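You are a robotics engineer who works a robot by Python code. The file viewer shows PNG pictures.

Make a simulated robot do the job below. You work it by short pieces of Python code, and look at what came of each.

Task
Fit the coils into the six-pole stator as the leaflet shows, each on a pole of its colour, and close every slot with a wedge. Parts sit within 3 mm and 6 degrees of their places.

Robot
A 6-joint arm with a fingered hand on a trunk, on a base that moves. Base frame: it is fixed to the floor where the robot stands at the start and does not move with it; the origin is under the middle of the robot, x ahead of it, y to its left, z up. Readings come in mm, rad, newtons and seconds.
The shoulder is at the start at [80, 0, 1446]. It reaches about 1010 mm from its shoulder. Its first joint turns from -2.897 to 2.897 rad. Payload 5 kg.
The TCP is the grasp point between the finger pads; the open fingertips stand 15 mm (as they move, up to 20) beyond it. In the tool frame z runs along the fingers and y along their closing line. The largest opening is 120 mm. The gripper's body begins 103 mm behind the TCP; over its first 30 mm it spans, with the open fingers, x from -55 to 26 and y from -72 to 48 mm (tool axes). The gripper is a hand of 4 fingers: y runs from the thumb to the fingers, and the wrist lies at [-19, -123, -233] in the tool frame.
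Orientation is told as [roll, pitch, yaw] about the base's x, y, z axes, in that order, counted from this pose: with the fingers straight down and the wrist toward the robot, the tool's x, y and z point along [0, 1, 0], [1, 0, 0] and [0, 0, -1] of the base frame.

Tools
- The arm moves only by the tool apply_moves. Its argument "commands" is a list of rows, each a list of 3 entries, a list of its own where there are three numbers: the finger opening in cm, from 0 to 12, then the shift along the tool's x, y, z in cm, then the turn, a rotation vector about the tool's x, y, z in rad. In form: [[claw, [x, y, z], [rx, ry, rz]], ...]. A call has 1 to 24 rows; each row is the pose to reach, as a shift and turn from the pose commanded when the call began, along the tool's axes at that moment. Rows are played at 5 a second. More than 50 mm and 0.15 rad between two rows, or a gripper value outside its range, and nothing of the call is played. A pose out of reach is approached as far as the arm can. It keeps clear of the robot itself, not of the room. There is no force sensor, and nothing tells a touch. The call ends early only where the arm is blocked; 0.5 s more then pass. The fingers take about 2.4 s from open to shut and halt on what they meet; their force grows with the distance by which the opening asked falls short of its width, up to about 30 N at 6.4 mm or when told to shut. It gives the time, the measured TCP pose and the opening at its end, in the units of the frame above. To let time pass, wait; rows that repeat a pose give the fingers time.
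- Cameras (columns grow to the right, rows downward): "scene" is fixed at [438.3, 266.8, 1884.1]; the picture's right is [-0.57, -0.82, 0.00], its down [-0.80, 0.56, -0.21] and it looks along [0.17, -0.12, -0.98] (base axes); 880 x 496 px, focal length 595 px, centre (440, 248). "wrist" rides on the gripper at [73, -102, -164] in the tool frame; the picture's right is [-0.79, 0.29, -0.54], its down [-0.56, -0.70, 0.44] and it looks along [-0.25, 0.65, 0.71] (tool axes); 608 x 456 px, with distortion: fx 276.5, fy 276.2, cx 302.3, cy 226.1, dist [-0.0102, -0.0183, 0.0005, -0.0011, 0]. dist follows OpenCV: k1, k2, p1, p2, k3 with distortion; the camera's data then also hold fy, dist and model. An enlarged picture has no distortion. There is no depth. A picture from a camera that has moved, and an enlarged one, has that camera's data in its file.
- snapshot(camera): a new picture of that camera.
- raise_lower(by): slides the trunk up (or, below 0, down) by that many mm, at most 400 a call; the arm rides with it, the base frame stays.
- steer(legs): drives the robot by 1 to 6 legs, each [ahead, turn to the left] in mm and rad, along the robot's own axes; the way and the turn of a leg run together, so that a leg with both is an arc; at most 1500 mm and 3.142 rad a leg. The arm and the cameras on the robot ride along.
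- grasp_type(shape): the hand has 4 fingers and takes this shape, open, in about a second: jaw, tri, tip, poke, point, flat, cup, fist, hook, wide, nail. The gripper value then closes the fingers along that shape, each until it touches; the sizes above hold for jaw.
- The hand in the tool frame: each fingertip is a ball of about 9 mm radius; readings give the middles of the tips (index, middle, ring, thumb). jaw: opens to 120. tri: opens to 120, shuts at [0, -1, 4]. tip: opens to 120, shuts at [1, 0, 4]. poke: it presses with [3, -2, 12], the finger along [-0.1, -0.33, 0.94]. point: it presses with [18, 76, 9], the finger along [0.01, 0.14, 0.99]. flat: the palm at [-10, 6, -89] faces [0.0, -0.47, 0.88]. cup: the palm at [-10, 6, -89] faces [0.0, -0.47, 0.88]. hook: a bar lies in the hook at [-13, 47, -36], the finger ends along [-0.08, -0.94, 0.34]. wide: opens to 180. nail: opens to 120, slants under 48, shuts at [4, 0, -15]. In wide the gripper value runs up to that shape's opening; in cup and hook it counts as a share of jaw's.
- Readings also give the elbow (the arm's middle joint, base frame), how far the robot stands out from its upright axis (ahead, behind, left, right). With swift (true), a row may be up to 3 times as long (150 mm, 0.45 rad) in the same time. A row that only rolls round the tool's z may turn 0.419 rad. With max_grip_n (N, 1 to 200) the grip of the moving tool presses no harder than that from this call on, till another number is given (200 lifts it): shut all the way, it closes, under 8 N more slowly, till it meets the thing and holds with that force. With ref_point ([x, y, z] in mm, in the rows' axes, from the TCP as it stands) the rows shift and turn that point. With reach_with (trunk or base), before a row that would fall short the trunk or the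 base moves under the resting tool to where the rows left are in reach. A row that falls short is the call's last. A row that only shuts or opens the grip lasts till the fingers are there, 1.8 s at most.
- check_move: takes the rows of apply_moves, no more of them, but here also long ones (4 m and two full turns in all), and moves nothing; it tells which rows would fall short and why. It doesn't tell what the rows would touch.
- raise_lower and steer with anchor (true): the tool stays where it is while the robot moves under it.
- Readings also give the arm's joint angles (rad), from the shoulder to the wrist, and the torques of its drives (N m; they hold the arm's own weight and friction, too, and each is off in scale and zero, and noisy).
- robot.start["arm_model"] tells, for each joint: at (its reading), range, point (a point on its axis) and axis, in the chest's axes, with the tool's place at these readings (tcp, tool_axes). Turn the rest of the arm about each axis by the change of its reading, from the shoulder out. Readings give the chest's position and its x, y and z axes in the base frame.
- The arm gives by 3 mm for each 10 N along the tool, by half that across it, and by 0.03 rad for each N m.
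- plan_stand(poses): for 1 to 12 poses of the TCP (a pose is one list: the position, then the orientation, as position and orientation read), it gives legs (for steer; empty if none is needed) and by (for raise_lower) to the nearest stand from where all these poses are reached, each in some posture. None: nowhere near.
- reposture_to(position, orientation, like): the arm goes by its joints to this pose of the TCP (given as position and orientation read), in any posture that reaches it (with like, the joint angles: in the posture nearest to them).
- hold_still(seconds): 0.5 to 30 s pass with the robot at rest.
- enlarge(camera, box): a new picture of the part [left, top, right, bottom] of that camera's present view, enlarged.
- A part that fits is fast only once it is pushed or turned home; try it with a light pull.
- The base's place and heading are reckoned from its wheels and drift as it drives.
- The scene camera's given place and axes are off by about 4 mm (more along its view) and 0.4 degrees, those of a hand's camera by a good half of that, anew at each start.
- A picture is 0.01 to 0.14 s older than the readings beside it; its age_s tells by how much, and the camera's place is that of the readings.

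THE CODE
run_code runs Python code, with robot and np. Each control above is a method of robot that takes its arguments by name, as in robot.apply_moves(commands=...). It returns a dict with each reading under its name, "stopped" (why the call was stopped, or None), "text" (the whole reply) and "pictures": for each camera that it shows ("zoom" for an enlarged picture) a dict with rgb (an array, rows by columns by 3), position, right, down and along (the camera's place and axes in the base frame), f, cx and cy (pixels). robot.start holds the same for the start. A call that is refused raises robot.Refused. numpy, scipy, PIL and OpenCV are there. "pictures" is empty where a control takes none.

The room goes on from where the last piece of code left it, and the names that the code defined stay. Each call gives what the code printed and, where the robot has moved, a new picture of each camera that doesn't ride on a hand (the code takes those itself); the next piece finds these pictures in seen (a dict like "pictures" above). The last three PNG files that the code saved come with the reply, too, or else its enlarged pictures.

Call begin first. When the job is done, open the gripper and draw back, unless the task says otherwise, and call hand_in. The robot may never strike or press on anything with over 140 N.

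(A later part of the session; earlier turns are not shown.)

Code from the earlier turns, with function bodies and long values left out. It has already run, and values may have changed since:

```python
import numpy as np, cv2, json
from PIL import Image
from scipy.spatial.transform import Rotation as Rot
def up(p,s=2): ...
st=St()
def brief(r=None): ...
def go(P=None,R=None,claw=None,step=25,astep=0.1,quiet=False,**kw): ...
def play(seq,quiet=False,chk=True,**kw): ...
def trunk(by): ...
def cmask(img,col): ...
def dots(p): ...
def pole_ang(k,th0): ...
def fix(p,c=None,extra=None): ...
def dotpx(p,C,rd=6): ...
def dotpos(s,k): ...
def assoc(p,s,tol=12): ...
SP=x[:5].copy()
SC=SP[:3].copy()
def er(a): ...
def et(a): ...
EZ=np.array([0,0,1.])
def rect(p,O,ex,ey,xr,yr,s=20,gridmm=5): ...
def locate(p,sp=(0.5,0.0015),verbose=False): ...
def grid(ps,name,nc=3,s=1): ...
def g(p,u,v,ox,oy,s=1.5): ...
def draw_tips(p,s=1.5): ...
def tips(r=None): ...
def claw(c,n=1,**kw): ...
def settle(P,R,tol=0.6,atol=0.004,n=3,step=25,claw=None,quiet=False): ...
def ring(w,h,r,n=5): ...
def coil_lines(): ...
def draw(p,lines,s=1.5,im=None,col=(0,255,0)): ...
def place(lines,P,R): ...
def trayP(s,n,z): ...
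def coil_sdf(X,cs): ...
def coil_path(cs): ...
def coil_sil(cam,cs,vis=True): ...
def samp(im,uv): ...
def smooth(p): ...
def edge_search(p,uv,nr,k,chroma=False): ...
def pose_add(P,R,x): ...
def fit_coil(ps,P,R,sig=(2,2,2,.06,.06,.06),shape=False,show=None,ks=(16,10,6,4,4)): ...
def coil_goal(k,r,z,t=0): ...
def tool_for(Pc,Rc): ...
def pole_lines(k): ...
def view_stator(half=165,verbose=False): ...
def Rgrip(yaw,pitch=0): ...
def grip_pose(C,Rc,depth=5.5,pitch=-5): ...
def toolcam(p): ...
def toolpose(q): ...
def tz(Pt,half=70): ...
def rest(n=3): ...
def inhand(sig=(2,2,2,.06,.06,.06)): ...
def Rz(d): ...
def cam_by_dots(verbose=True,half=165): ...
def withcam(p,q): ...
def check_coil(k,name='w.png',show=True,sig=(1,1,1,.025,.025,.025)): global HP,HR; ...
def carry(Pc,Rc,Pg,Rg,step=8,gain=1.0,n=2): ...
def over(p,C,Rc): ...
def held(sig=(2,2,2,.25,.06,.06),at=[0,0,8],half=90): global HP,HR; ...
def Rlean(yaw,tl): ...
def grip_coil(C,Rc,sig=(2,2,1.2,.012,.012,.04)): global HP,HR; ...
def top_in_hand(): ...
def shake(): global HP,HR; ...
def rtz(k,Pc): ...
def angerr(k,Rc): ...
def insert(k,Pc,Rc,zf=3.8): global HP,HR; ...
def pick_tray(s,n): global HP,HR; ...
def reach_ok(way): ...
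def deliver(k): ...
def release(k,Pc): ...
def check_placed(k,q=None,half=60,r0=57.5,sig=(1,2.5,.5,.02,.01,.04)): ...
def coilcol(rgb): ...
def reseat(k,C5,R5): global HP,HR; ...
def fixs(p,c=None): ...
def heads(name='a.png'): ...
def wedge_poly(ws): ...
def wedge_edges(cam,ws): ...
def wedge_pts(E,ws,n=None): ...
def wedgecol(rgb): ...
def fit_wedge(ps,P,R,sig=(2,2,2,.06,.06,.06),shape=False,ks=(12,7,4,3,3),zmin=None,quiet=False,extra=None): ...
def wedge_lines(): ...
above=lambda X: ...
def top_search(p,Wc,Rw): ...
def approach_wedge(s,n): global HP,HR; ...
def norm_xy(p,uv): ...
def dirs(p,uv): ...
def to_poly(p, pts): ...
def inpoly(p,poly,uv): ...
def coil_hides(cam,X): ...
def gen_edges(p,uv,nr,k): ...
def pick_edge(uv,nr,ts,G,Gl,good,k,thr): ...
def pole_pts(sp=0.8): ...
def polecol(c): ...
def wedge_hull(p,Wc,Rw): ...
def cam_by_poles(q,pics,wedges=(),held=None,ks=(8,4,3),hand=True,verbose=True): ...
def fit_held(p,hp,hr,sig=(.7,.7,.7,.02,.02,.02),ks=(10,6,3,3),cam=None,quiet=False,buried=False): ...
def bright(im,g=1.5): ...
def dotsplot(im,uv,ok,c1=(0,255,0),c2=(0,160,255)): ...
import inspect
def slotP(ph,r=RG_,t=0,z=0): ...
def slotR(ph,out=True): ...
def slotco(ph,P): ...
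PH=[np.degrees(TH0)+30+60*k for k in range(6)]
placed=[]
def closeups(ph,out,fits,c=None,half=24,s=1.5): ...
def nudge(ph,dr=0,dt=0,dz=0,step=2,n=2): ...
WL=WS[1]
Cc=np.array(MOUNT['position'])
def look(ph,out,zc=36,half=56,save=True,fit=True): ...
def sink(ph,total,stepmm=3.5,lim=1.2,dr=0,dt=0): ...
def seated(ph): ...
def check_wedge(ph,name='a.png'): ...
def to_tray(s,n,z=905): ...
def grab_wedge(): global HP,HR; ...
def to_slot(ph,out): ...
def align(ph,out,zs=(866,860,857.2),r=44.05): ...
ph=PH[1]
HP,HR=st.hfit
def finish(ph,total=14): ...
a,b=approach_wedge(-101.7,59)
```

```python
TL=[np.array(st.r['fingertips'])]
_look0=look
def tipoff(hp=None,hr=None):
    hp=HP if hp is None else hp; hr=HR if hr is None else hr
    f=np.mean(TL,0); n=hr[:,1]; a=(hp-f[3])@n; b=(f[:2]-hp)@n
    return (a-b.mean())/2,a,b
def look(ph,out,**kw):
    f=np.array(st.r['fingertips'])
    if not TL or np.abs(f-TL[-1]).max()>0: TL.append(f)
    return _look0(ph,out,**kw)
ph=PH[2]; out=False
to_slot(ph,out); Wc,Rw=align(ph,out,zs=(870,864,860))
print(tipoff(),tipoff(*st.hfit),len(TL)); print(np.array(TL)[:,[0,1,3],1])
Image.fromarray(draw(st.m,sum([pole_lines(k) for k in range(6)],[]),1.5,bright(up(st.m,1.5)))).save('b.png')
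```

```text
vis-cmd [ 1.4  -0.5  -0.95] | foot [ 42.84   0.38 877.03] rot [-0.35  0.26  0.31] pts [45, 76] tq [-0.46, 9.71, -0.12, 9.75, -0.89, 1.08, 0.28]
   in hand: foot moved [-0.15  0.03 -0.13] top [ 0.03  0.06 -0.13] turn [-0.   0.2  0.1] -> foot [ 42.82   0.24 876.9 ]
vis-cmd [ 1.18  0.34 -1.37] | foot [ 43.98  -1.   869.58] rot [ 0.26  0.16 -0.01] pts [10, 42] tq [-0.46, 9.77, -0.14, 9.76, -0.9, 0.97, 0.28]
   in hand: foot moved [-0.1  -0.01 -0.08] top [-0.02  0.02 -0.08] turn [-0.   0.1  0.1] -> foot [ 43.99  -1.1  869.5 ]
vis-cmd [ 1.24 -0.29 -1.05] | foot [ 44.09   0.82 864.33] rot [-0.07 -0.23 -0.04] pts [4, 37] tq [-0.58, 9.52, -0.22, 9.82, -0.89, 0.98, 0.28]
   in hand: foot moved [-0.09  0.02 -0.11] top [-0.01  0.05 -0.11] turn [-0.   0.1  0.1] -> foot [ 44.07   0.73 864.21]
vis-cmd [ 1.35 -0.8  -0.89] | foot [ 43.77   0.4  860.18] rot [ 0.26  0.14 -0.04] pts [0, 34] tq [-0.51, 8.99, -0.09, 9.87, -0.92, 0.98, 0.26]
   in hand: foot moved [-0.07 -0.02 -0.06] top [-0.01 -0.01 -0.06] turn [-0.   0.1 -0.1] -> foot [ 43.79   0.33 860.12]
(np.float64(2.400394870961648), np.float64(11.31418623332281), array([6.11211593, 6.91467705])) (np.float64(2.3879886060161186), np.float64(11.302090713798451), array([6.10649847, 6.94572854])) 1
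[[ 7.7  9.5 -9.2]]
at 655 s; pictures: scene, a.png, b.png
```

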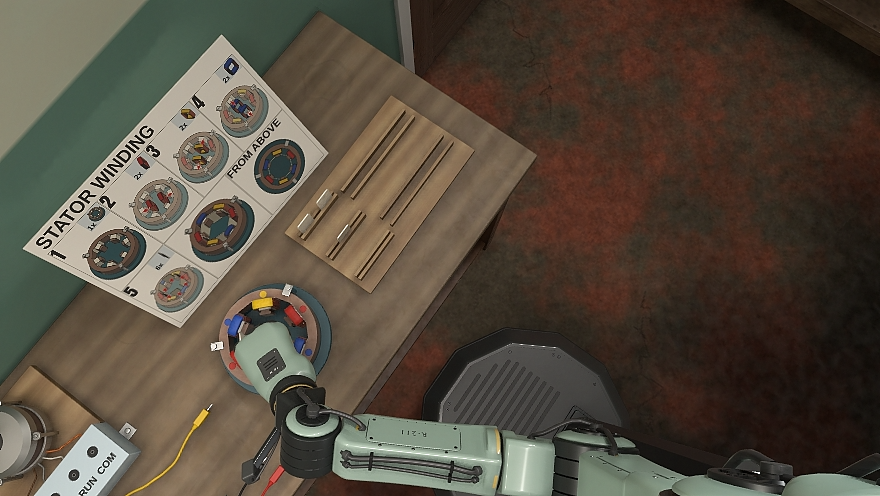

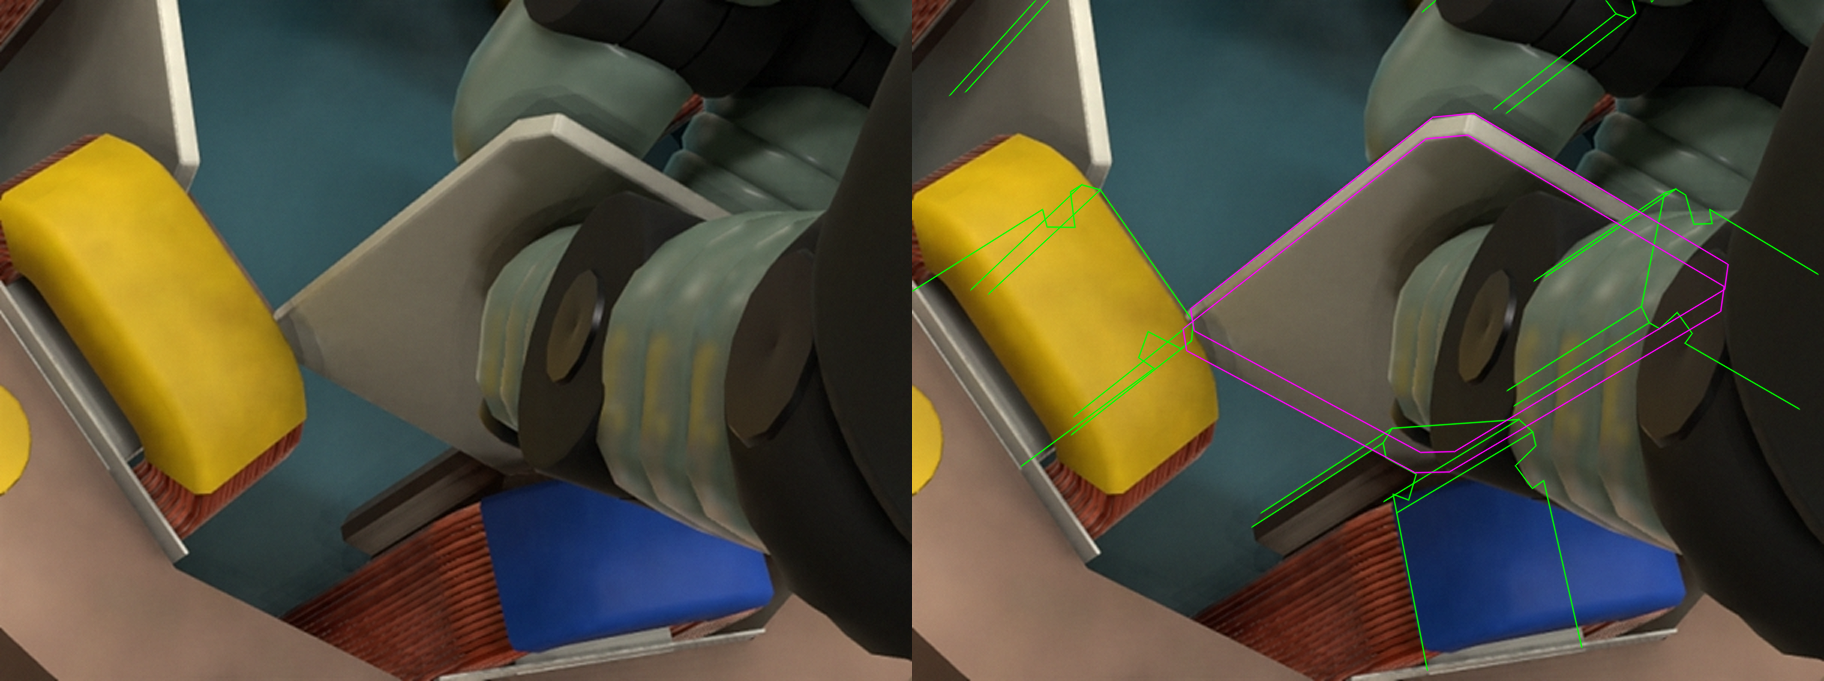

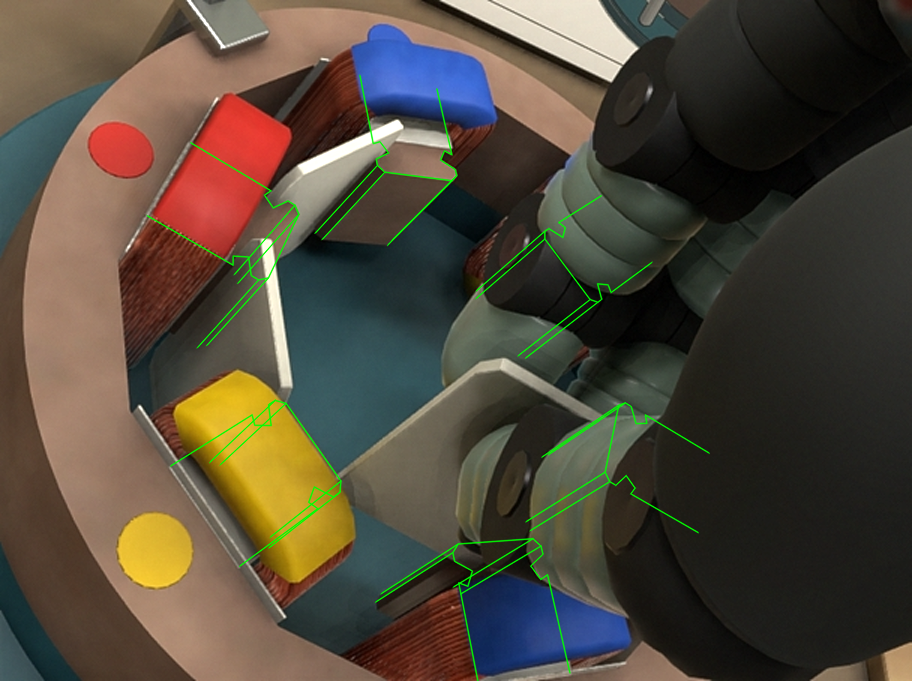

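```python
print(SP)
big=withcam(st.big,st.c)
hexl=np.array([SC+65/np.cos(np.pi/6)*er(np.radians(p_)) for p_ in PH+[PH[0]]])
def circ(r,z=None,n=120): return np.array([SC+r*er(a)+(0 if z is None else (z-SC[2]))*EZ for a in np.linspace(0,2*np.pi,n+1)])
im=draw(big,[hexl,circ(90)],2.5,bright(up(big,2.5)))
Image.fromarray(im).save('a.png')
```

```text
[661.79568113 463.17266767 855.44827027   0.60615166  75.07053157]
at 655 s; pictures: a.png
```

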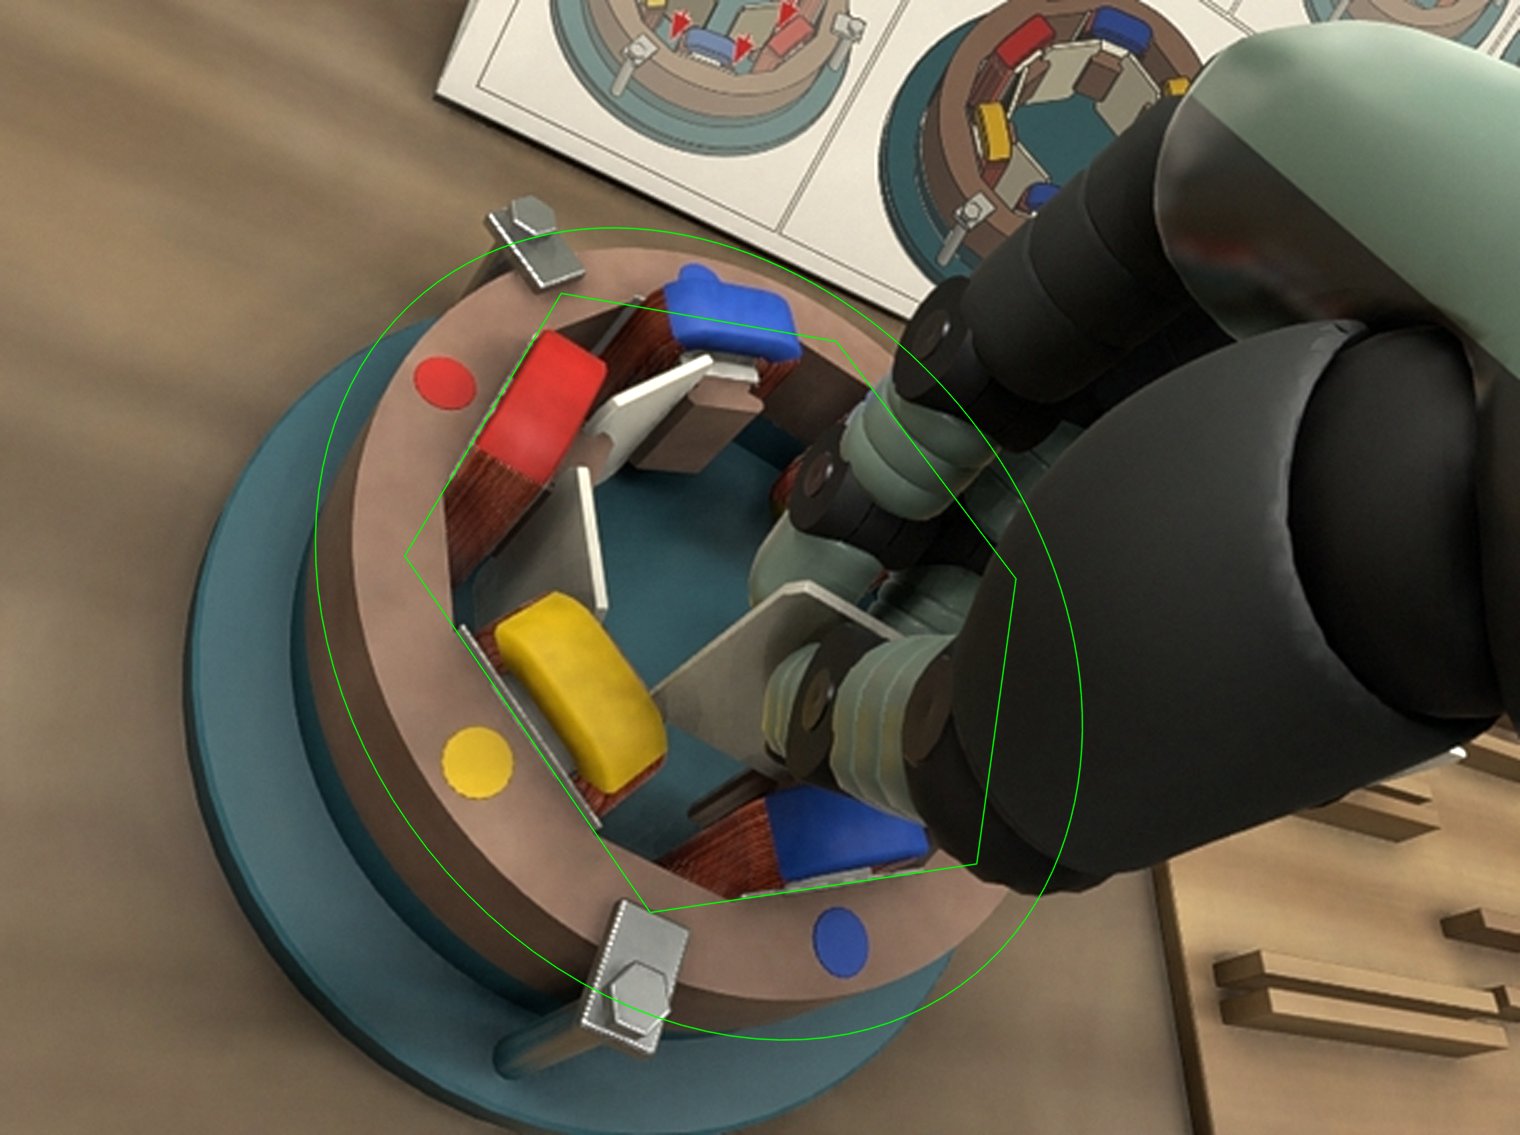

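```python
src=inspect.getsource(fit_held)
src=src.replace("quiet=False,buried=False)","quiet=False,buried=False,plane=None)").replace("return np.r_[np.sign(r_)*c*np.sqrt(np.log1p((r_/c)**2))/.8,x/sig]","return np.r_[np.sign(r_)*c*np.sqrt(np.log1p((r_/c)**2))/.8,x/sig,[] if plane is None else [((Pp-plane[0])@Rp[:,1])/plane[1]]]")
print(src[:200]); exec(src)
go(st.P+[0,0,18],step=6,quiet=True); rest(2)
q=cam_by_dots(verbose=False); p=tz([0,0,22],50)
for pl in [None,(np.array([0.3,1.3,4.1]),.05),(np.array([0.3,0.4,4.1]),.05),(np.array([0.3,-0.5,4.1]),.05)]:
    hp0=HP
    if pl is not None:
        n=HR[:,1]; lam=((pl[0]-Cc)@n)/((HP-Cc)@n); hp0=Cc+lam*(HP-Cc)
    hp,hr,im=fit_held(p,hp0,HR,sig=(5,5,5,.1,.1,.1),ks=(5,3,3,3),cam=q,plane=pl)
    print('  HP',hp.round(2),'foot',(hp-WL*hr[:,2]).round(2),'plane y at thumb %.2f'%(((hp-[0.3,0,4.1])@hr[:,1])/hr[1,1]),'rot',np.degrees(Rot.from_matrix(np.diag([-1,1,-1])@hr).as_rotvec()).round(1))
    if pl is None: i0=im
    elif pl[0][1]==0.4: i1=im; f04=(hp,hr)
grid([i0,i1],'a.png',2,1)
```

```text
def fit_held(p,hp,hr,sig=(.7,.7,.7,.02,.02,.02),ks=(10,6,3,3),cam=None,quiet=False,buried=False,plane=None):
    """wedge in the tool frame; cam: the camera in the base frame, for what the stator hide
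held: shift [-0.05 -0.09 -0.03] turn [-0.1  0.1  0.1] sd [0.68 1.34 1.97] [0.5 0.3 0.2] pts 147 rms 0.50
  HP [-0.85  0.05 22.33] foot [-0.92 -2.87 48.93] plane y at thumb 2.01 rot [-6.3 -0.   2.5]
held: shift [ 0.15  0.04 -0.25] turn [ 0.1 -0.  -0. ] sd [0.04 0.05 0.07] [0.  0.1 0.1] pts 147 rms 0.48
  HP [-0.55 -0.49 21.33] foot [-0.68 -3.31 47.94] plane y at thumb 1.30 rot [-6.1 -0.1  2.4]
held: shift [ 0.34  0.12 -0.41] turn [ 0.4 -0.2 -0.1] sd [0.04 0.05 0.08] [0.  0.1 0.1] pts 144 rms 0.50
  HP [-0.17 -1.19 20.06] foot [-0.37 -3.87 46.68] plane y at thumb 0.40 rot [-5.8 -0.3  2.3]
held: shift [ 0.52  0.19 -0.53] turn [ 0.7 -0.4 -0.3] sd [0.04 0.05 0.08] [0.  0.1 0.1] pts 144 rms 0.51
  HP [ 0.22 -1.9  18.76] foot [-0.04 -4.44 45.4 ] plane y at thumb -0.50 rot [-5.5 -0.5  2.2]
at 656 s; pictures: scene, a.png
```

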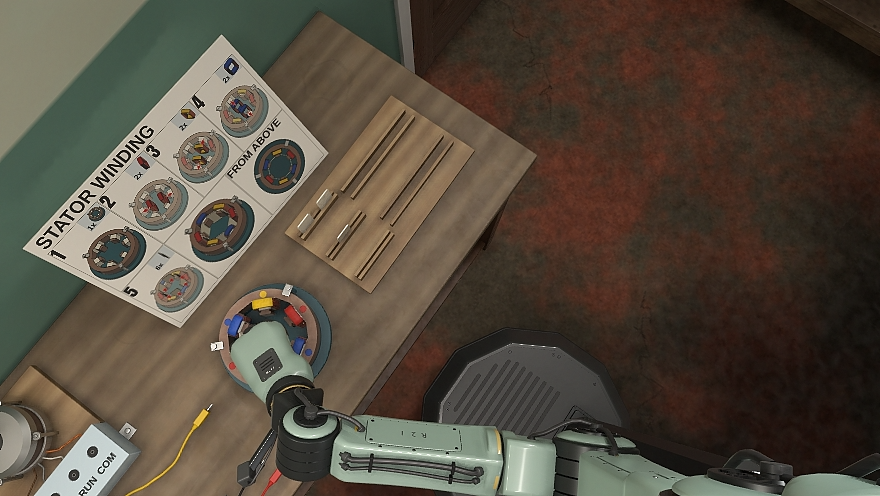

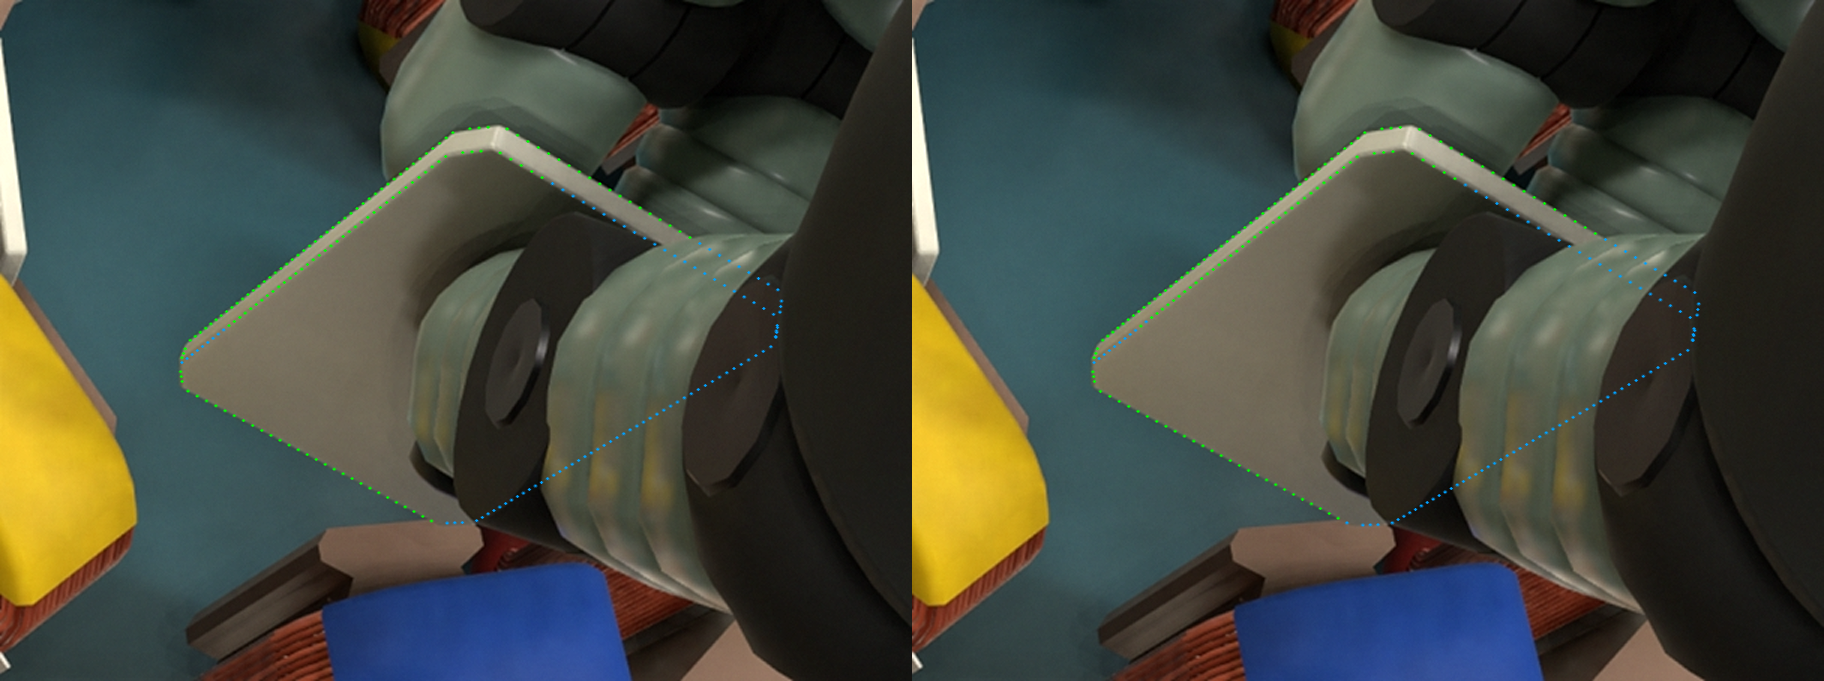

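```python
def refit_plane(y,p,cam=None):
    global HP,HR
    pl=(np.array([0.3,y,4.1]),.05); n=HR[:,1]; lam=((pl[0]-Cc)@n)/((HP-Cc)@n); hp0=Cc+lam*(HP-Cc)
    HP,HR,im=fit_held(p,hp0,HR,sig=(5,5,5,.1,.1,.1),ks=(6,3,3,3),cam=cam,plane=pl)
    print('  HP',HP.round(2),'foot',(HP-WL*HR[:,2]).round(2),'rot',np.degrees(Rot.from_matrix(np.diag([-1,1,-1])@HR).as_rotvec()).round(1)); return im
refit_plane(0.8,p,q)
Wc,Rw=align(ph,out,zs=(868,861,857.2))
grid(closeups(ph,out,[(HP,HR)],half=30),'b.png',2,1)
```

```text
held: shift [ 0.25  0.09 -0.34] turn [ 0.3 -0.2 -0.1] sd [0.04 0.05 0.07] [0.  0.1 0.1] pts 146 rms 0.49
  HP [-0.33 -0.88 20.63] foot [-0.51 -3.62 47.24] rot [-5.9 -0.3  2.4]
vis-cmd [ 0.94 -0.66 -1.41] | foot [ 45.22  -0.32 879.22] rot [ 0.55  0.01 -0.08] pts [22, 53] tq [-0.58, 9.61, -0.36, 9.54, -0.92, 1.02, 0.29]
   in hand: foot moved [-0.04  0.18 -0.14] top [ 0.06  0.17 -0.14] turn [0.  0.1 0.1] -> foot [ 45.04  -0.36 879.08]
vis-cmd [ 1.19  0.24 -1.72] | foot [ 43.84  -0.81 867.7 ] rot [-0.16 -0.07 -0.08] pts [8, 41] tq [-0.52, 9.23, -0.14, 9.66, -0.87, 0.96, 0.31]
   in hand: foot moved [-0.04  0.19 -0.18] top [ 0.08  0.19 -0.18] turn [0.  0.1 0. ] -> foot [ 43.65  -0.85 867.52]
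vis-cmd [ 0.81  0.29 -1.33] | foot [ 44.59   0.03 861.38] rot [-0.18 -0.13 -0.09] pts [0, 34] tq [-0.58, 9.61, -0.1, 9.78, -0.87, 1.0, 0.28]
   in hand: foot moved [ 0.02  0.15 -0.09] top [ 0.05  0.09 -0.09] turn [ 0.1  0.  -0.2] -> foot [ 44.44   0.05 861.29]
vis-cmd [ 1.41  0.25 -1.11] | foot [ 43.31  -0.13 857.42] rot [ 0.18  0.28 -0.08] pts [0, 34] tq [-0.54, 9.65, -0.19, 9.81, -0.88, 0.98, 0.27]
   in hand: foot moved [ 0.    0.14 -0.08] top [ 0.07  0.08 -0.08] turn [ 0.1  0.1 -0.2] -> foot [ 43.17  -0.13 857.34]
at 661 s; pictures: scene, a.png, b.png
```

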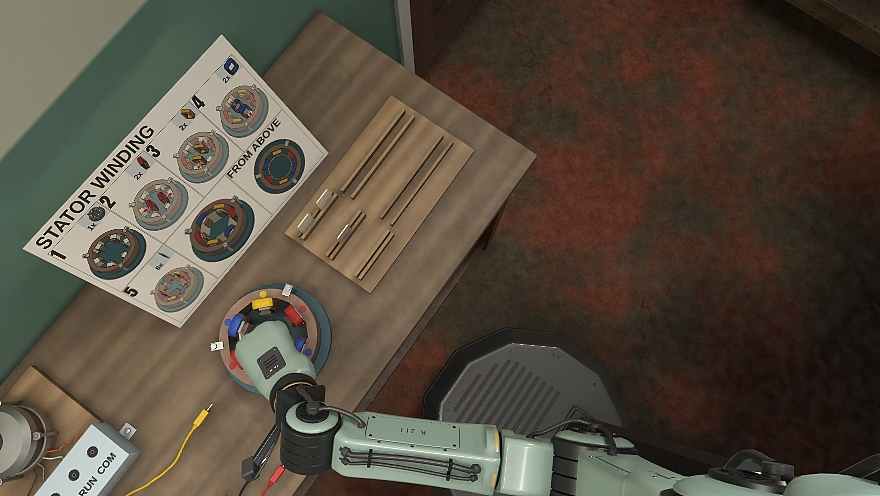

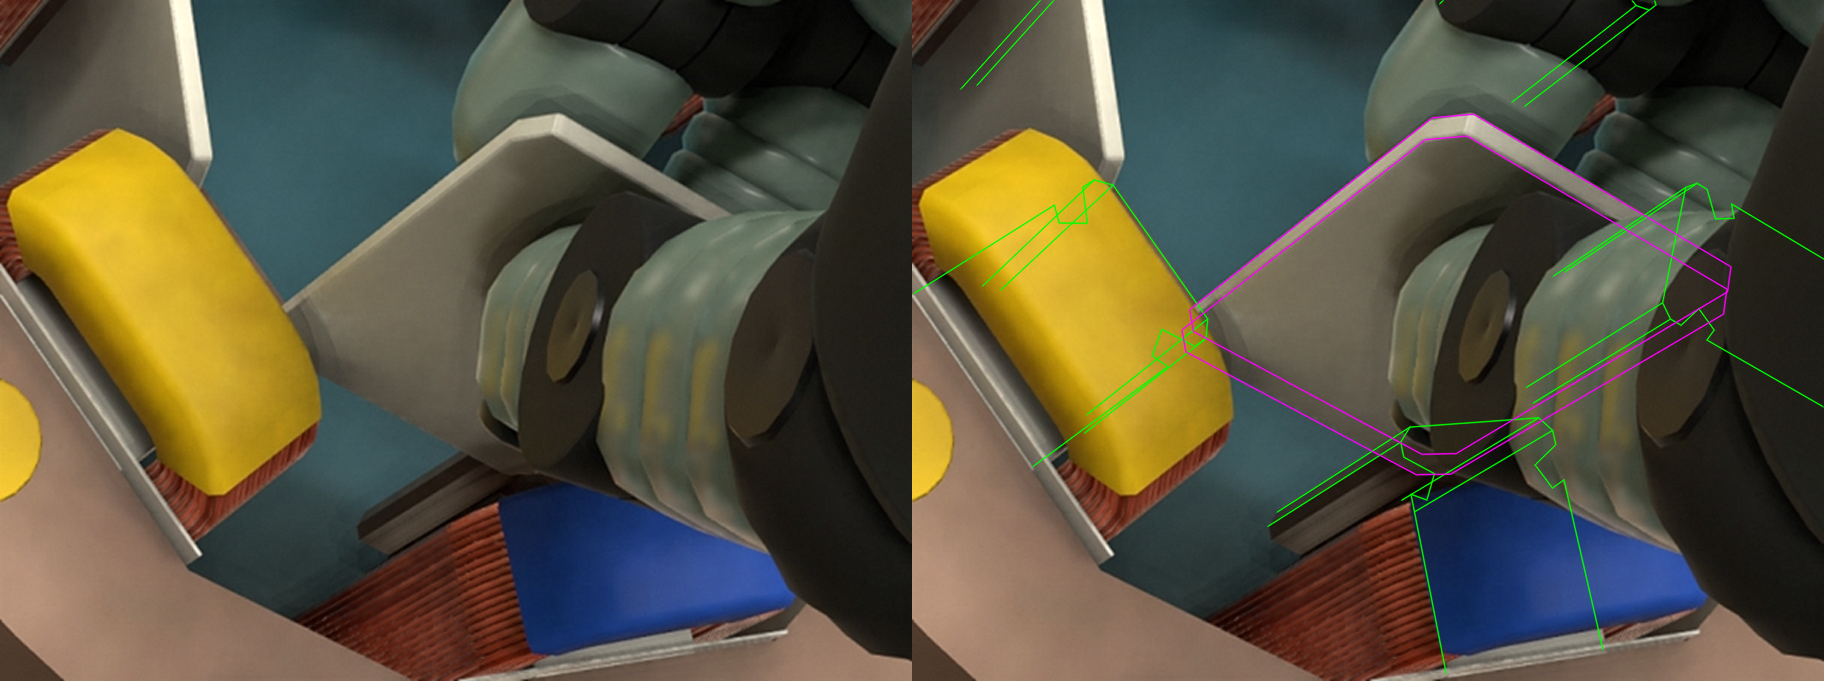

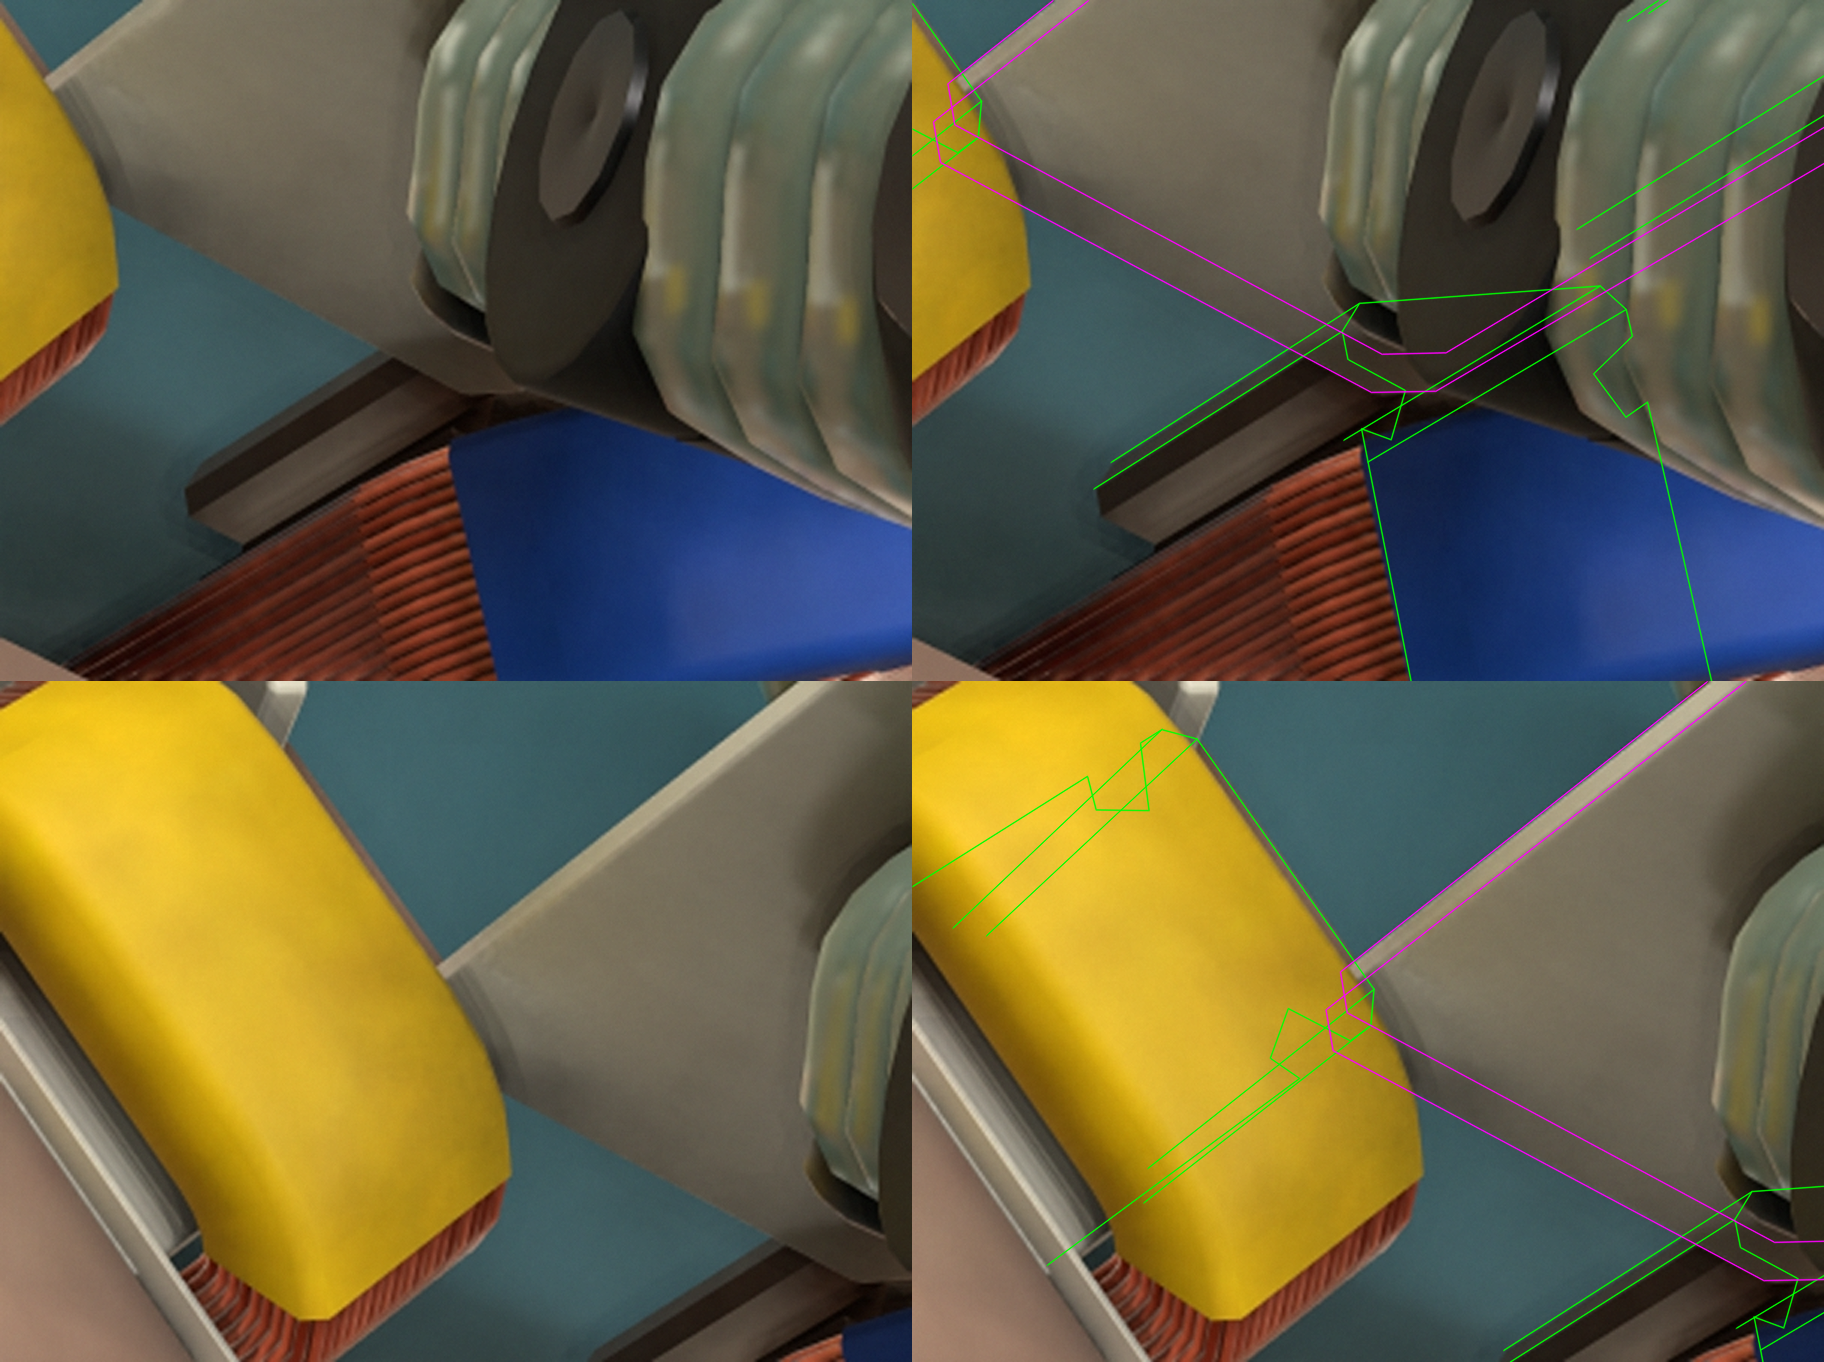

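```python
nudge(ph,.75,0,-1.2)
Wc,Rw=look(ph,out)
f=slotco(ph,Wc-WL*Rw[:,2])
if 43.75<f[0]<44.45:
    nudge(ph,0,0,-3.2,step=1.1); Wc,Rw=look(ph,out)
```

```text
vis-cmd [ 1.27  1.01 -1.44] | foot [ 44.21  -0.89 855.89] rot [ 0.1   0.26 -0.12] pts [0, 34] tq [-0.45, 9.2, -0.32, 9.85, -0.87, 0.97, 0.26]
   in hand: foot moved [ 0.02  0.14 -0.05] top [ 0.03  0.05 -0.05] turn [ 0.1  0.  -0.3] -> foot [ 44.06  -0.87 855.84]
vis-cmd [ 1.17  0.87 -1.12] | foot [ 44.27  -0.73 853.01] rot [ 0.15  0.23 -0.13] pts [0, 31] tq [-0.55, 9.05, -0.26, 9.7, -0.9, 1.0, 0.27]
   in hand: foot moved [ 0.02  0.15 -0.04] top [ 0.03  0.05 -0.04] turn [ 0.1  0.  -0.2] -> foot [ 44.12  -0.71 852.96]
at 663 s; pictures: scene, a.png
```

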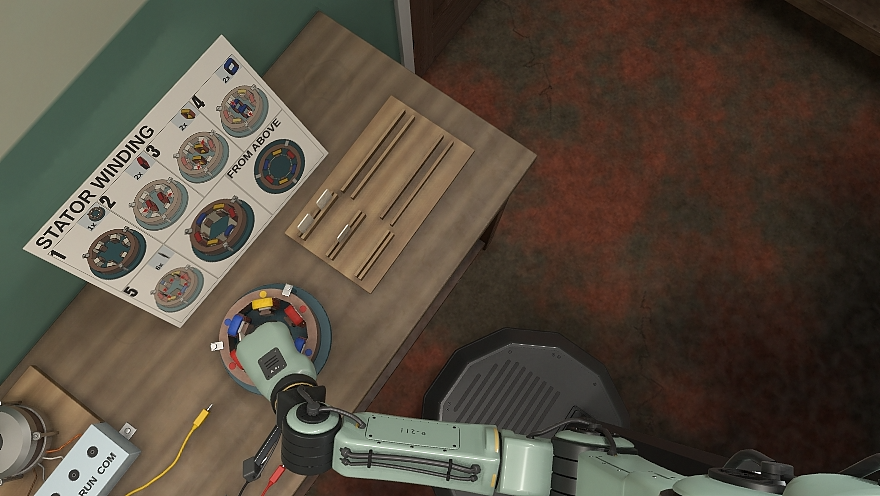

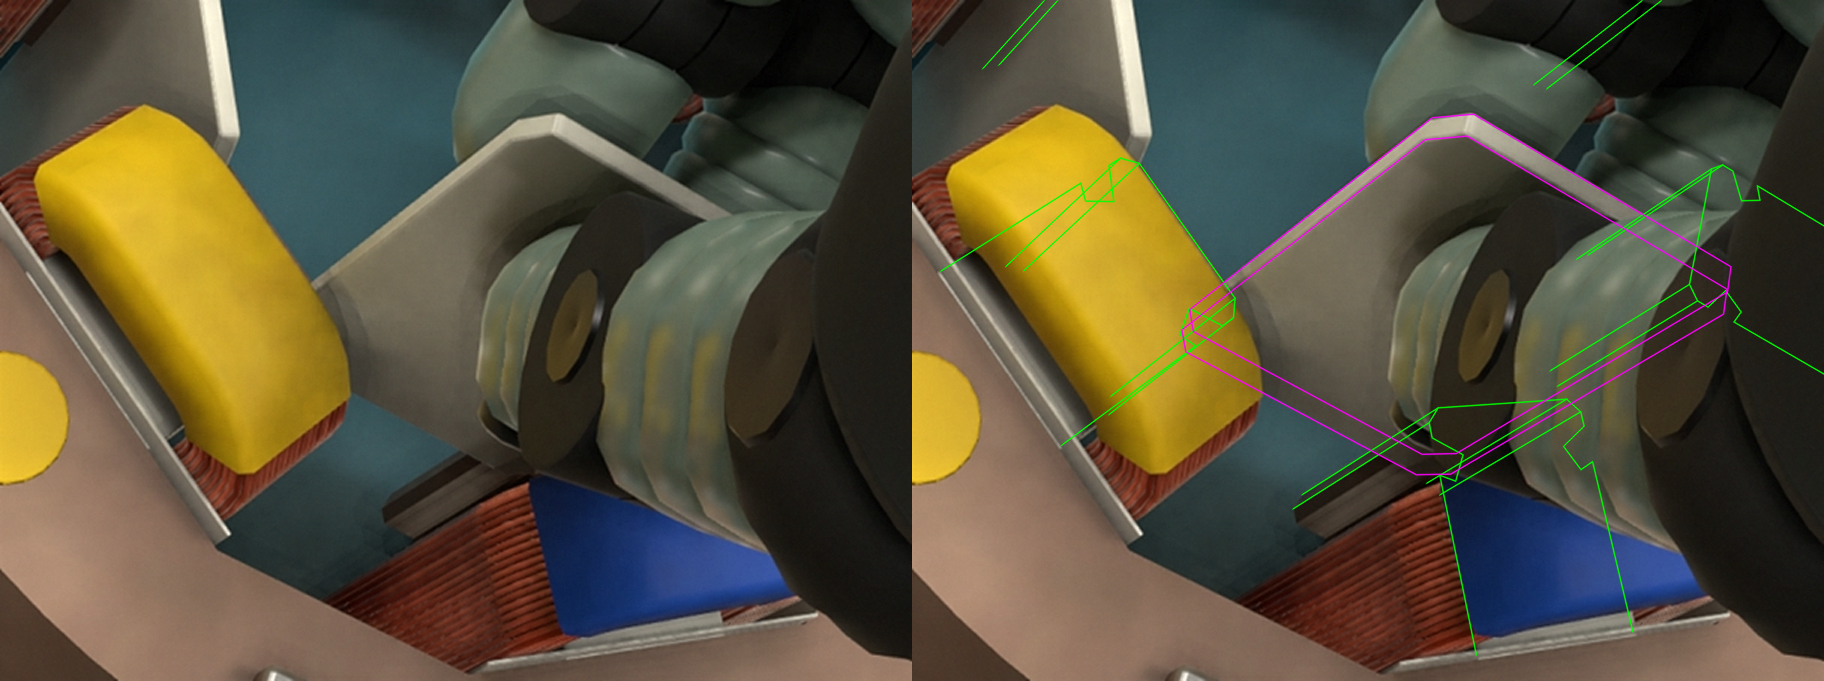

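```python
ok=sink(ph,8,stepmm=2.7,dr=-.2,dt=.5)
Wc,Rw=look(ph,out)
```

```text
down 2.7 dq [-0.04  0.45 -0.11  0.2   0.03 -0.04  0.  ]
 down 5.4 dq [-0.03  0.31  0.05  0.04 -0.02 -0.08  0.03]
 down 8.0 dq [ 0.05  0.23  0.18  0.42  0.03 -0.03  0.  ]
vis-cmd [ 1.83 -0.15 -1.8 ] | foot [ 43.46   0.82 844.34] rot [ 0.2   0.25 -0.08] pts [0, 25] tq [-0.5, 9.28, -0.08, 10.12, -0.87, 0.97, 0.27]
   in hand: foot moved [0.24 0.7  0.02] top [ 0.06 -0.    0.02] turn [ 0.7 -0.2 -0.4] -> foot [ 42.76   1.07 844.36]
at 666 s; pictures: scene, a.png
```

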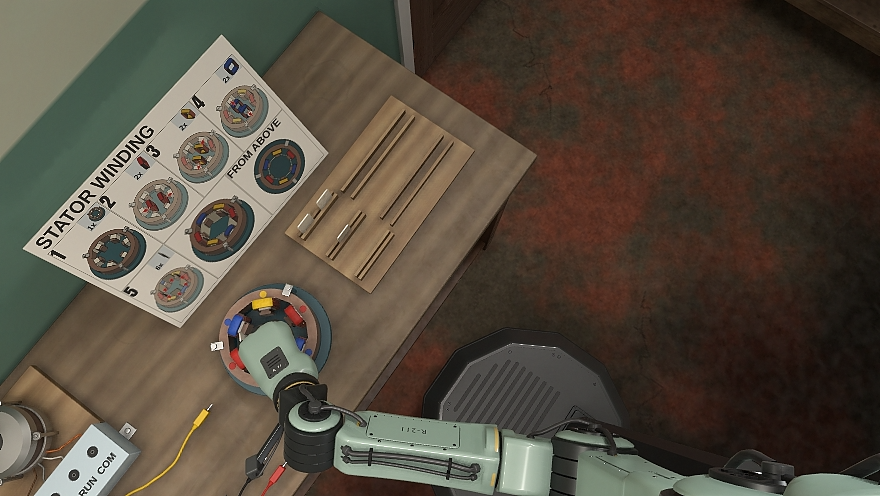

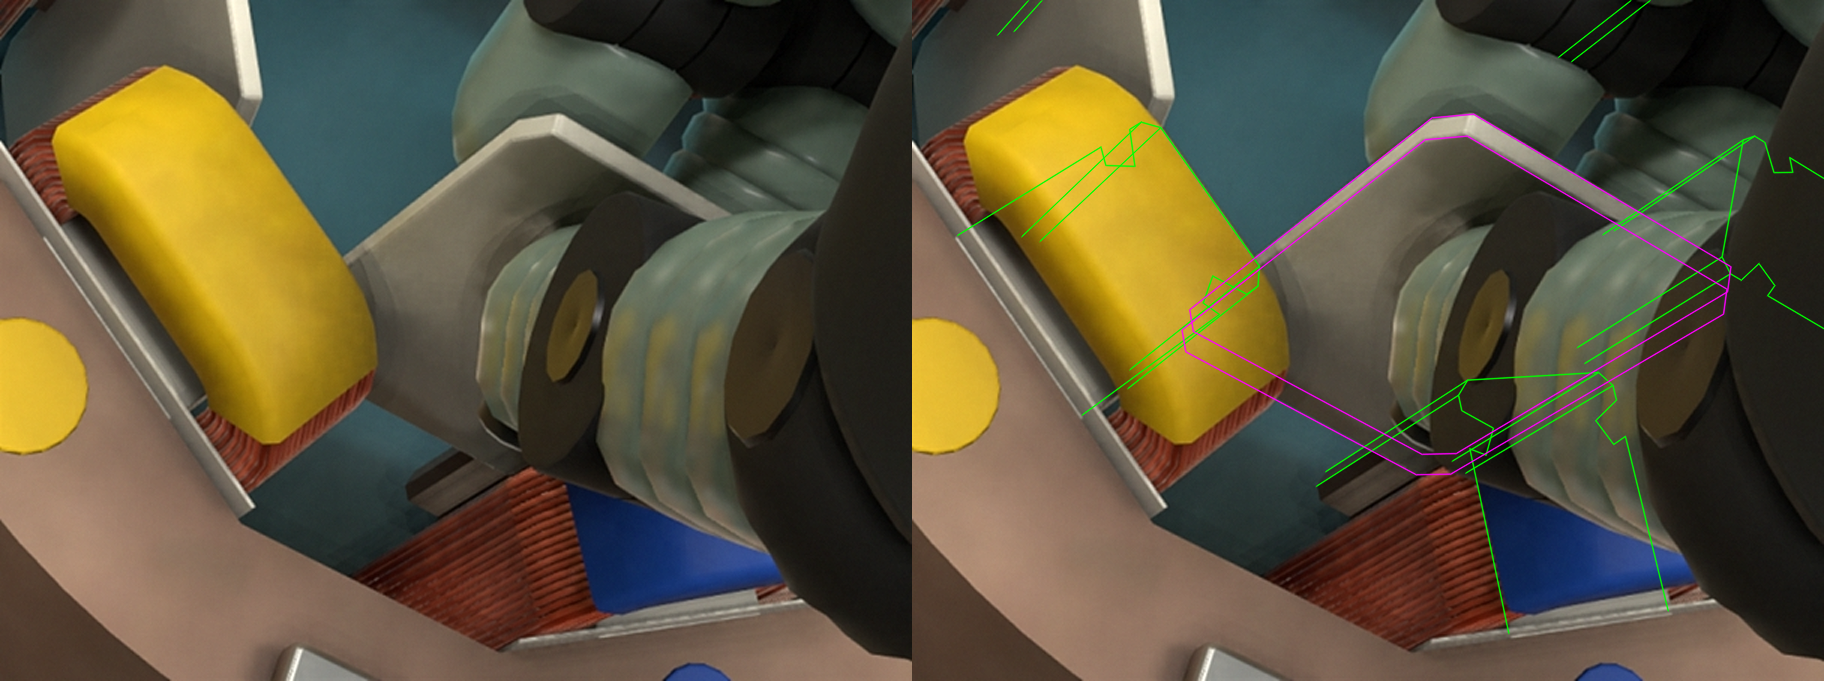

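```python
finish(ph,5)
```

```text
down 3.5 dq [-0.07 -0.2  -0.14 -0.15  0.01  0.02 -0.04]
 down 5.0 dq [-0.02  0.01 -0.19 -0.44  0.03 -0.04 -0.01]
open 2.2 gap 1.4 [[12.4, 8.1, 4.3], [-11.8, 9.6, 4.0], [0.2, -10.6, 3.0]] t 668.9
open 6.0 gap 5.6 [[11.5, 10.7, 5.2], [-12.0, 11.8, 3.8], [-0.4, -12.3, 3.1]] t 670.2
open 12.1 gap 12.7 [[11.3, 14.9, 4.1], [-10.4, 14.9, 4.5], [-0.4, -15.8, 2.6]] t 671.1
at 673 s; pictures: scene, a.png
```

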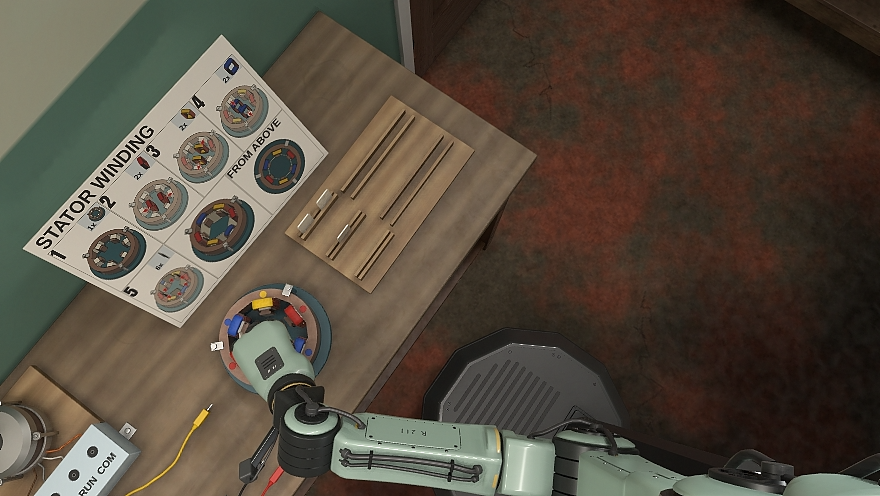

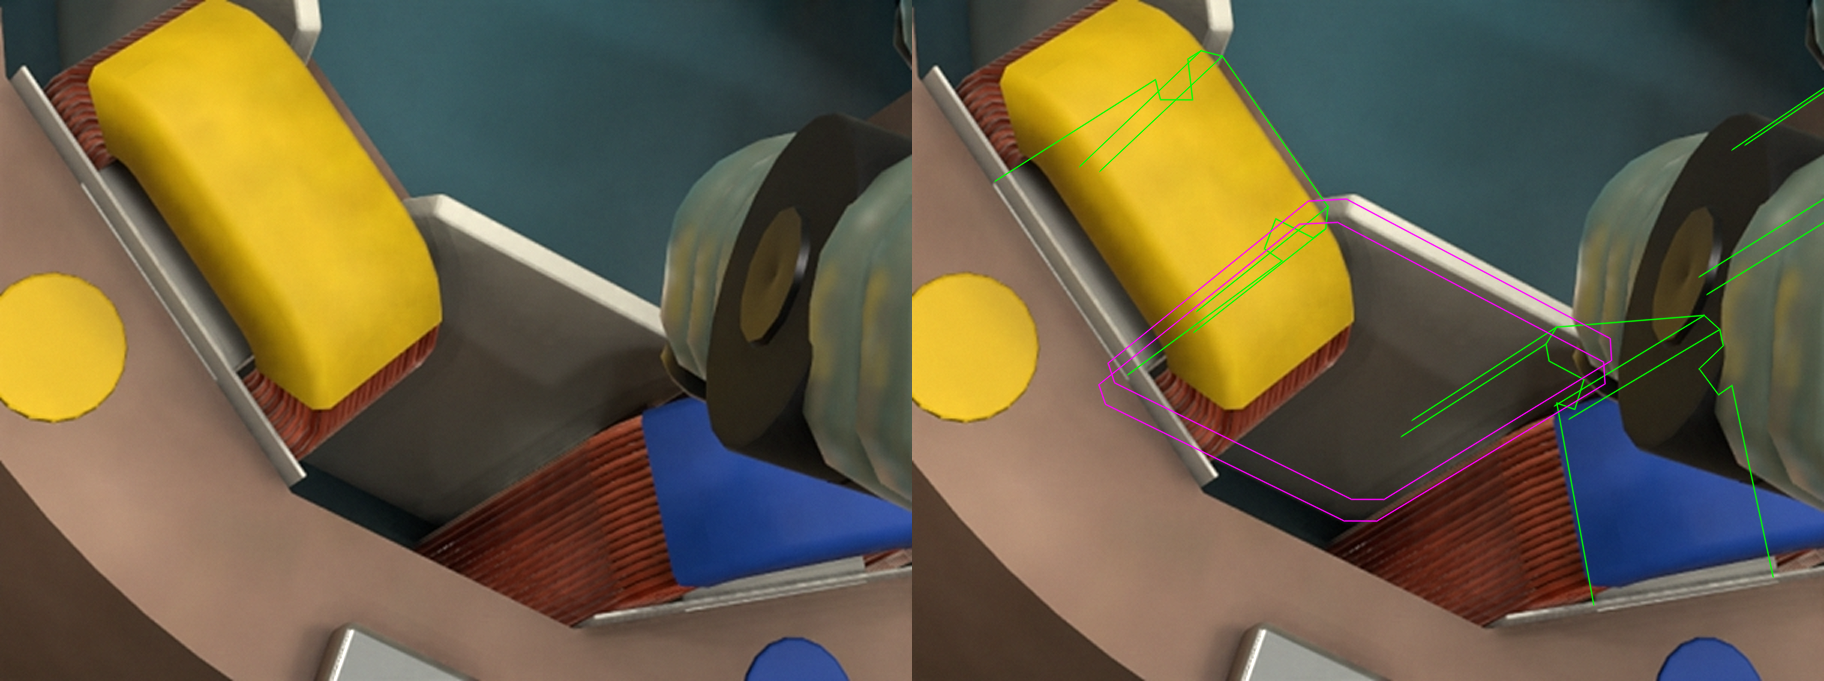

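```python
to_tray(-64,59)
a,b=approach_wedge(-64,59); grid([a,b],'a.png',2,1); brief()
```

```text
wedge fit: shift [0.06 1.55 0.22] turn [ 3.8  0.1 -0.2] sd [0.29 0.56 0.81] [0.6 0.3 0.3] pts [87] rms 0.31
score 0.60 tray s,n -63.9 59.3
wedge fit: shift [-0.43  0.1  -0.13] turn [ 0.1 -0.  -0. ] sd [0.35 0.65 0.92] [0.6 0.3 0.3] pts [76] rms 0.21
 score 0.72 top off in tool [ 1.3 -1.5  0.7]
wedge fit: shift [-0.59 -0.12  0.26] turn [ 0.3 -0.1 -0. ] sd [0.31 0.53 0.65] [0.6 0.3 0.3] pts [73] rms 0.25
 score 0.72 top off in tool [-0.3 -0.3 -0.4]
t 681.8 pos [744.1, 256.7, 856.7] ori [0.003, -0.075, 0.351] open 20.4 err [ 1.3  0.9 -3.9] [0.0016 0.0044 0.0022] stopped None
at 682 s; pictures: scene, a.png
```

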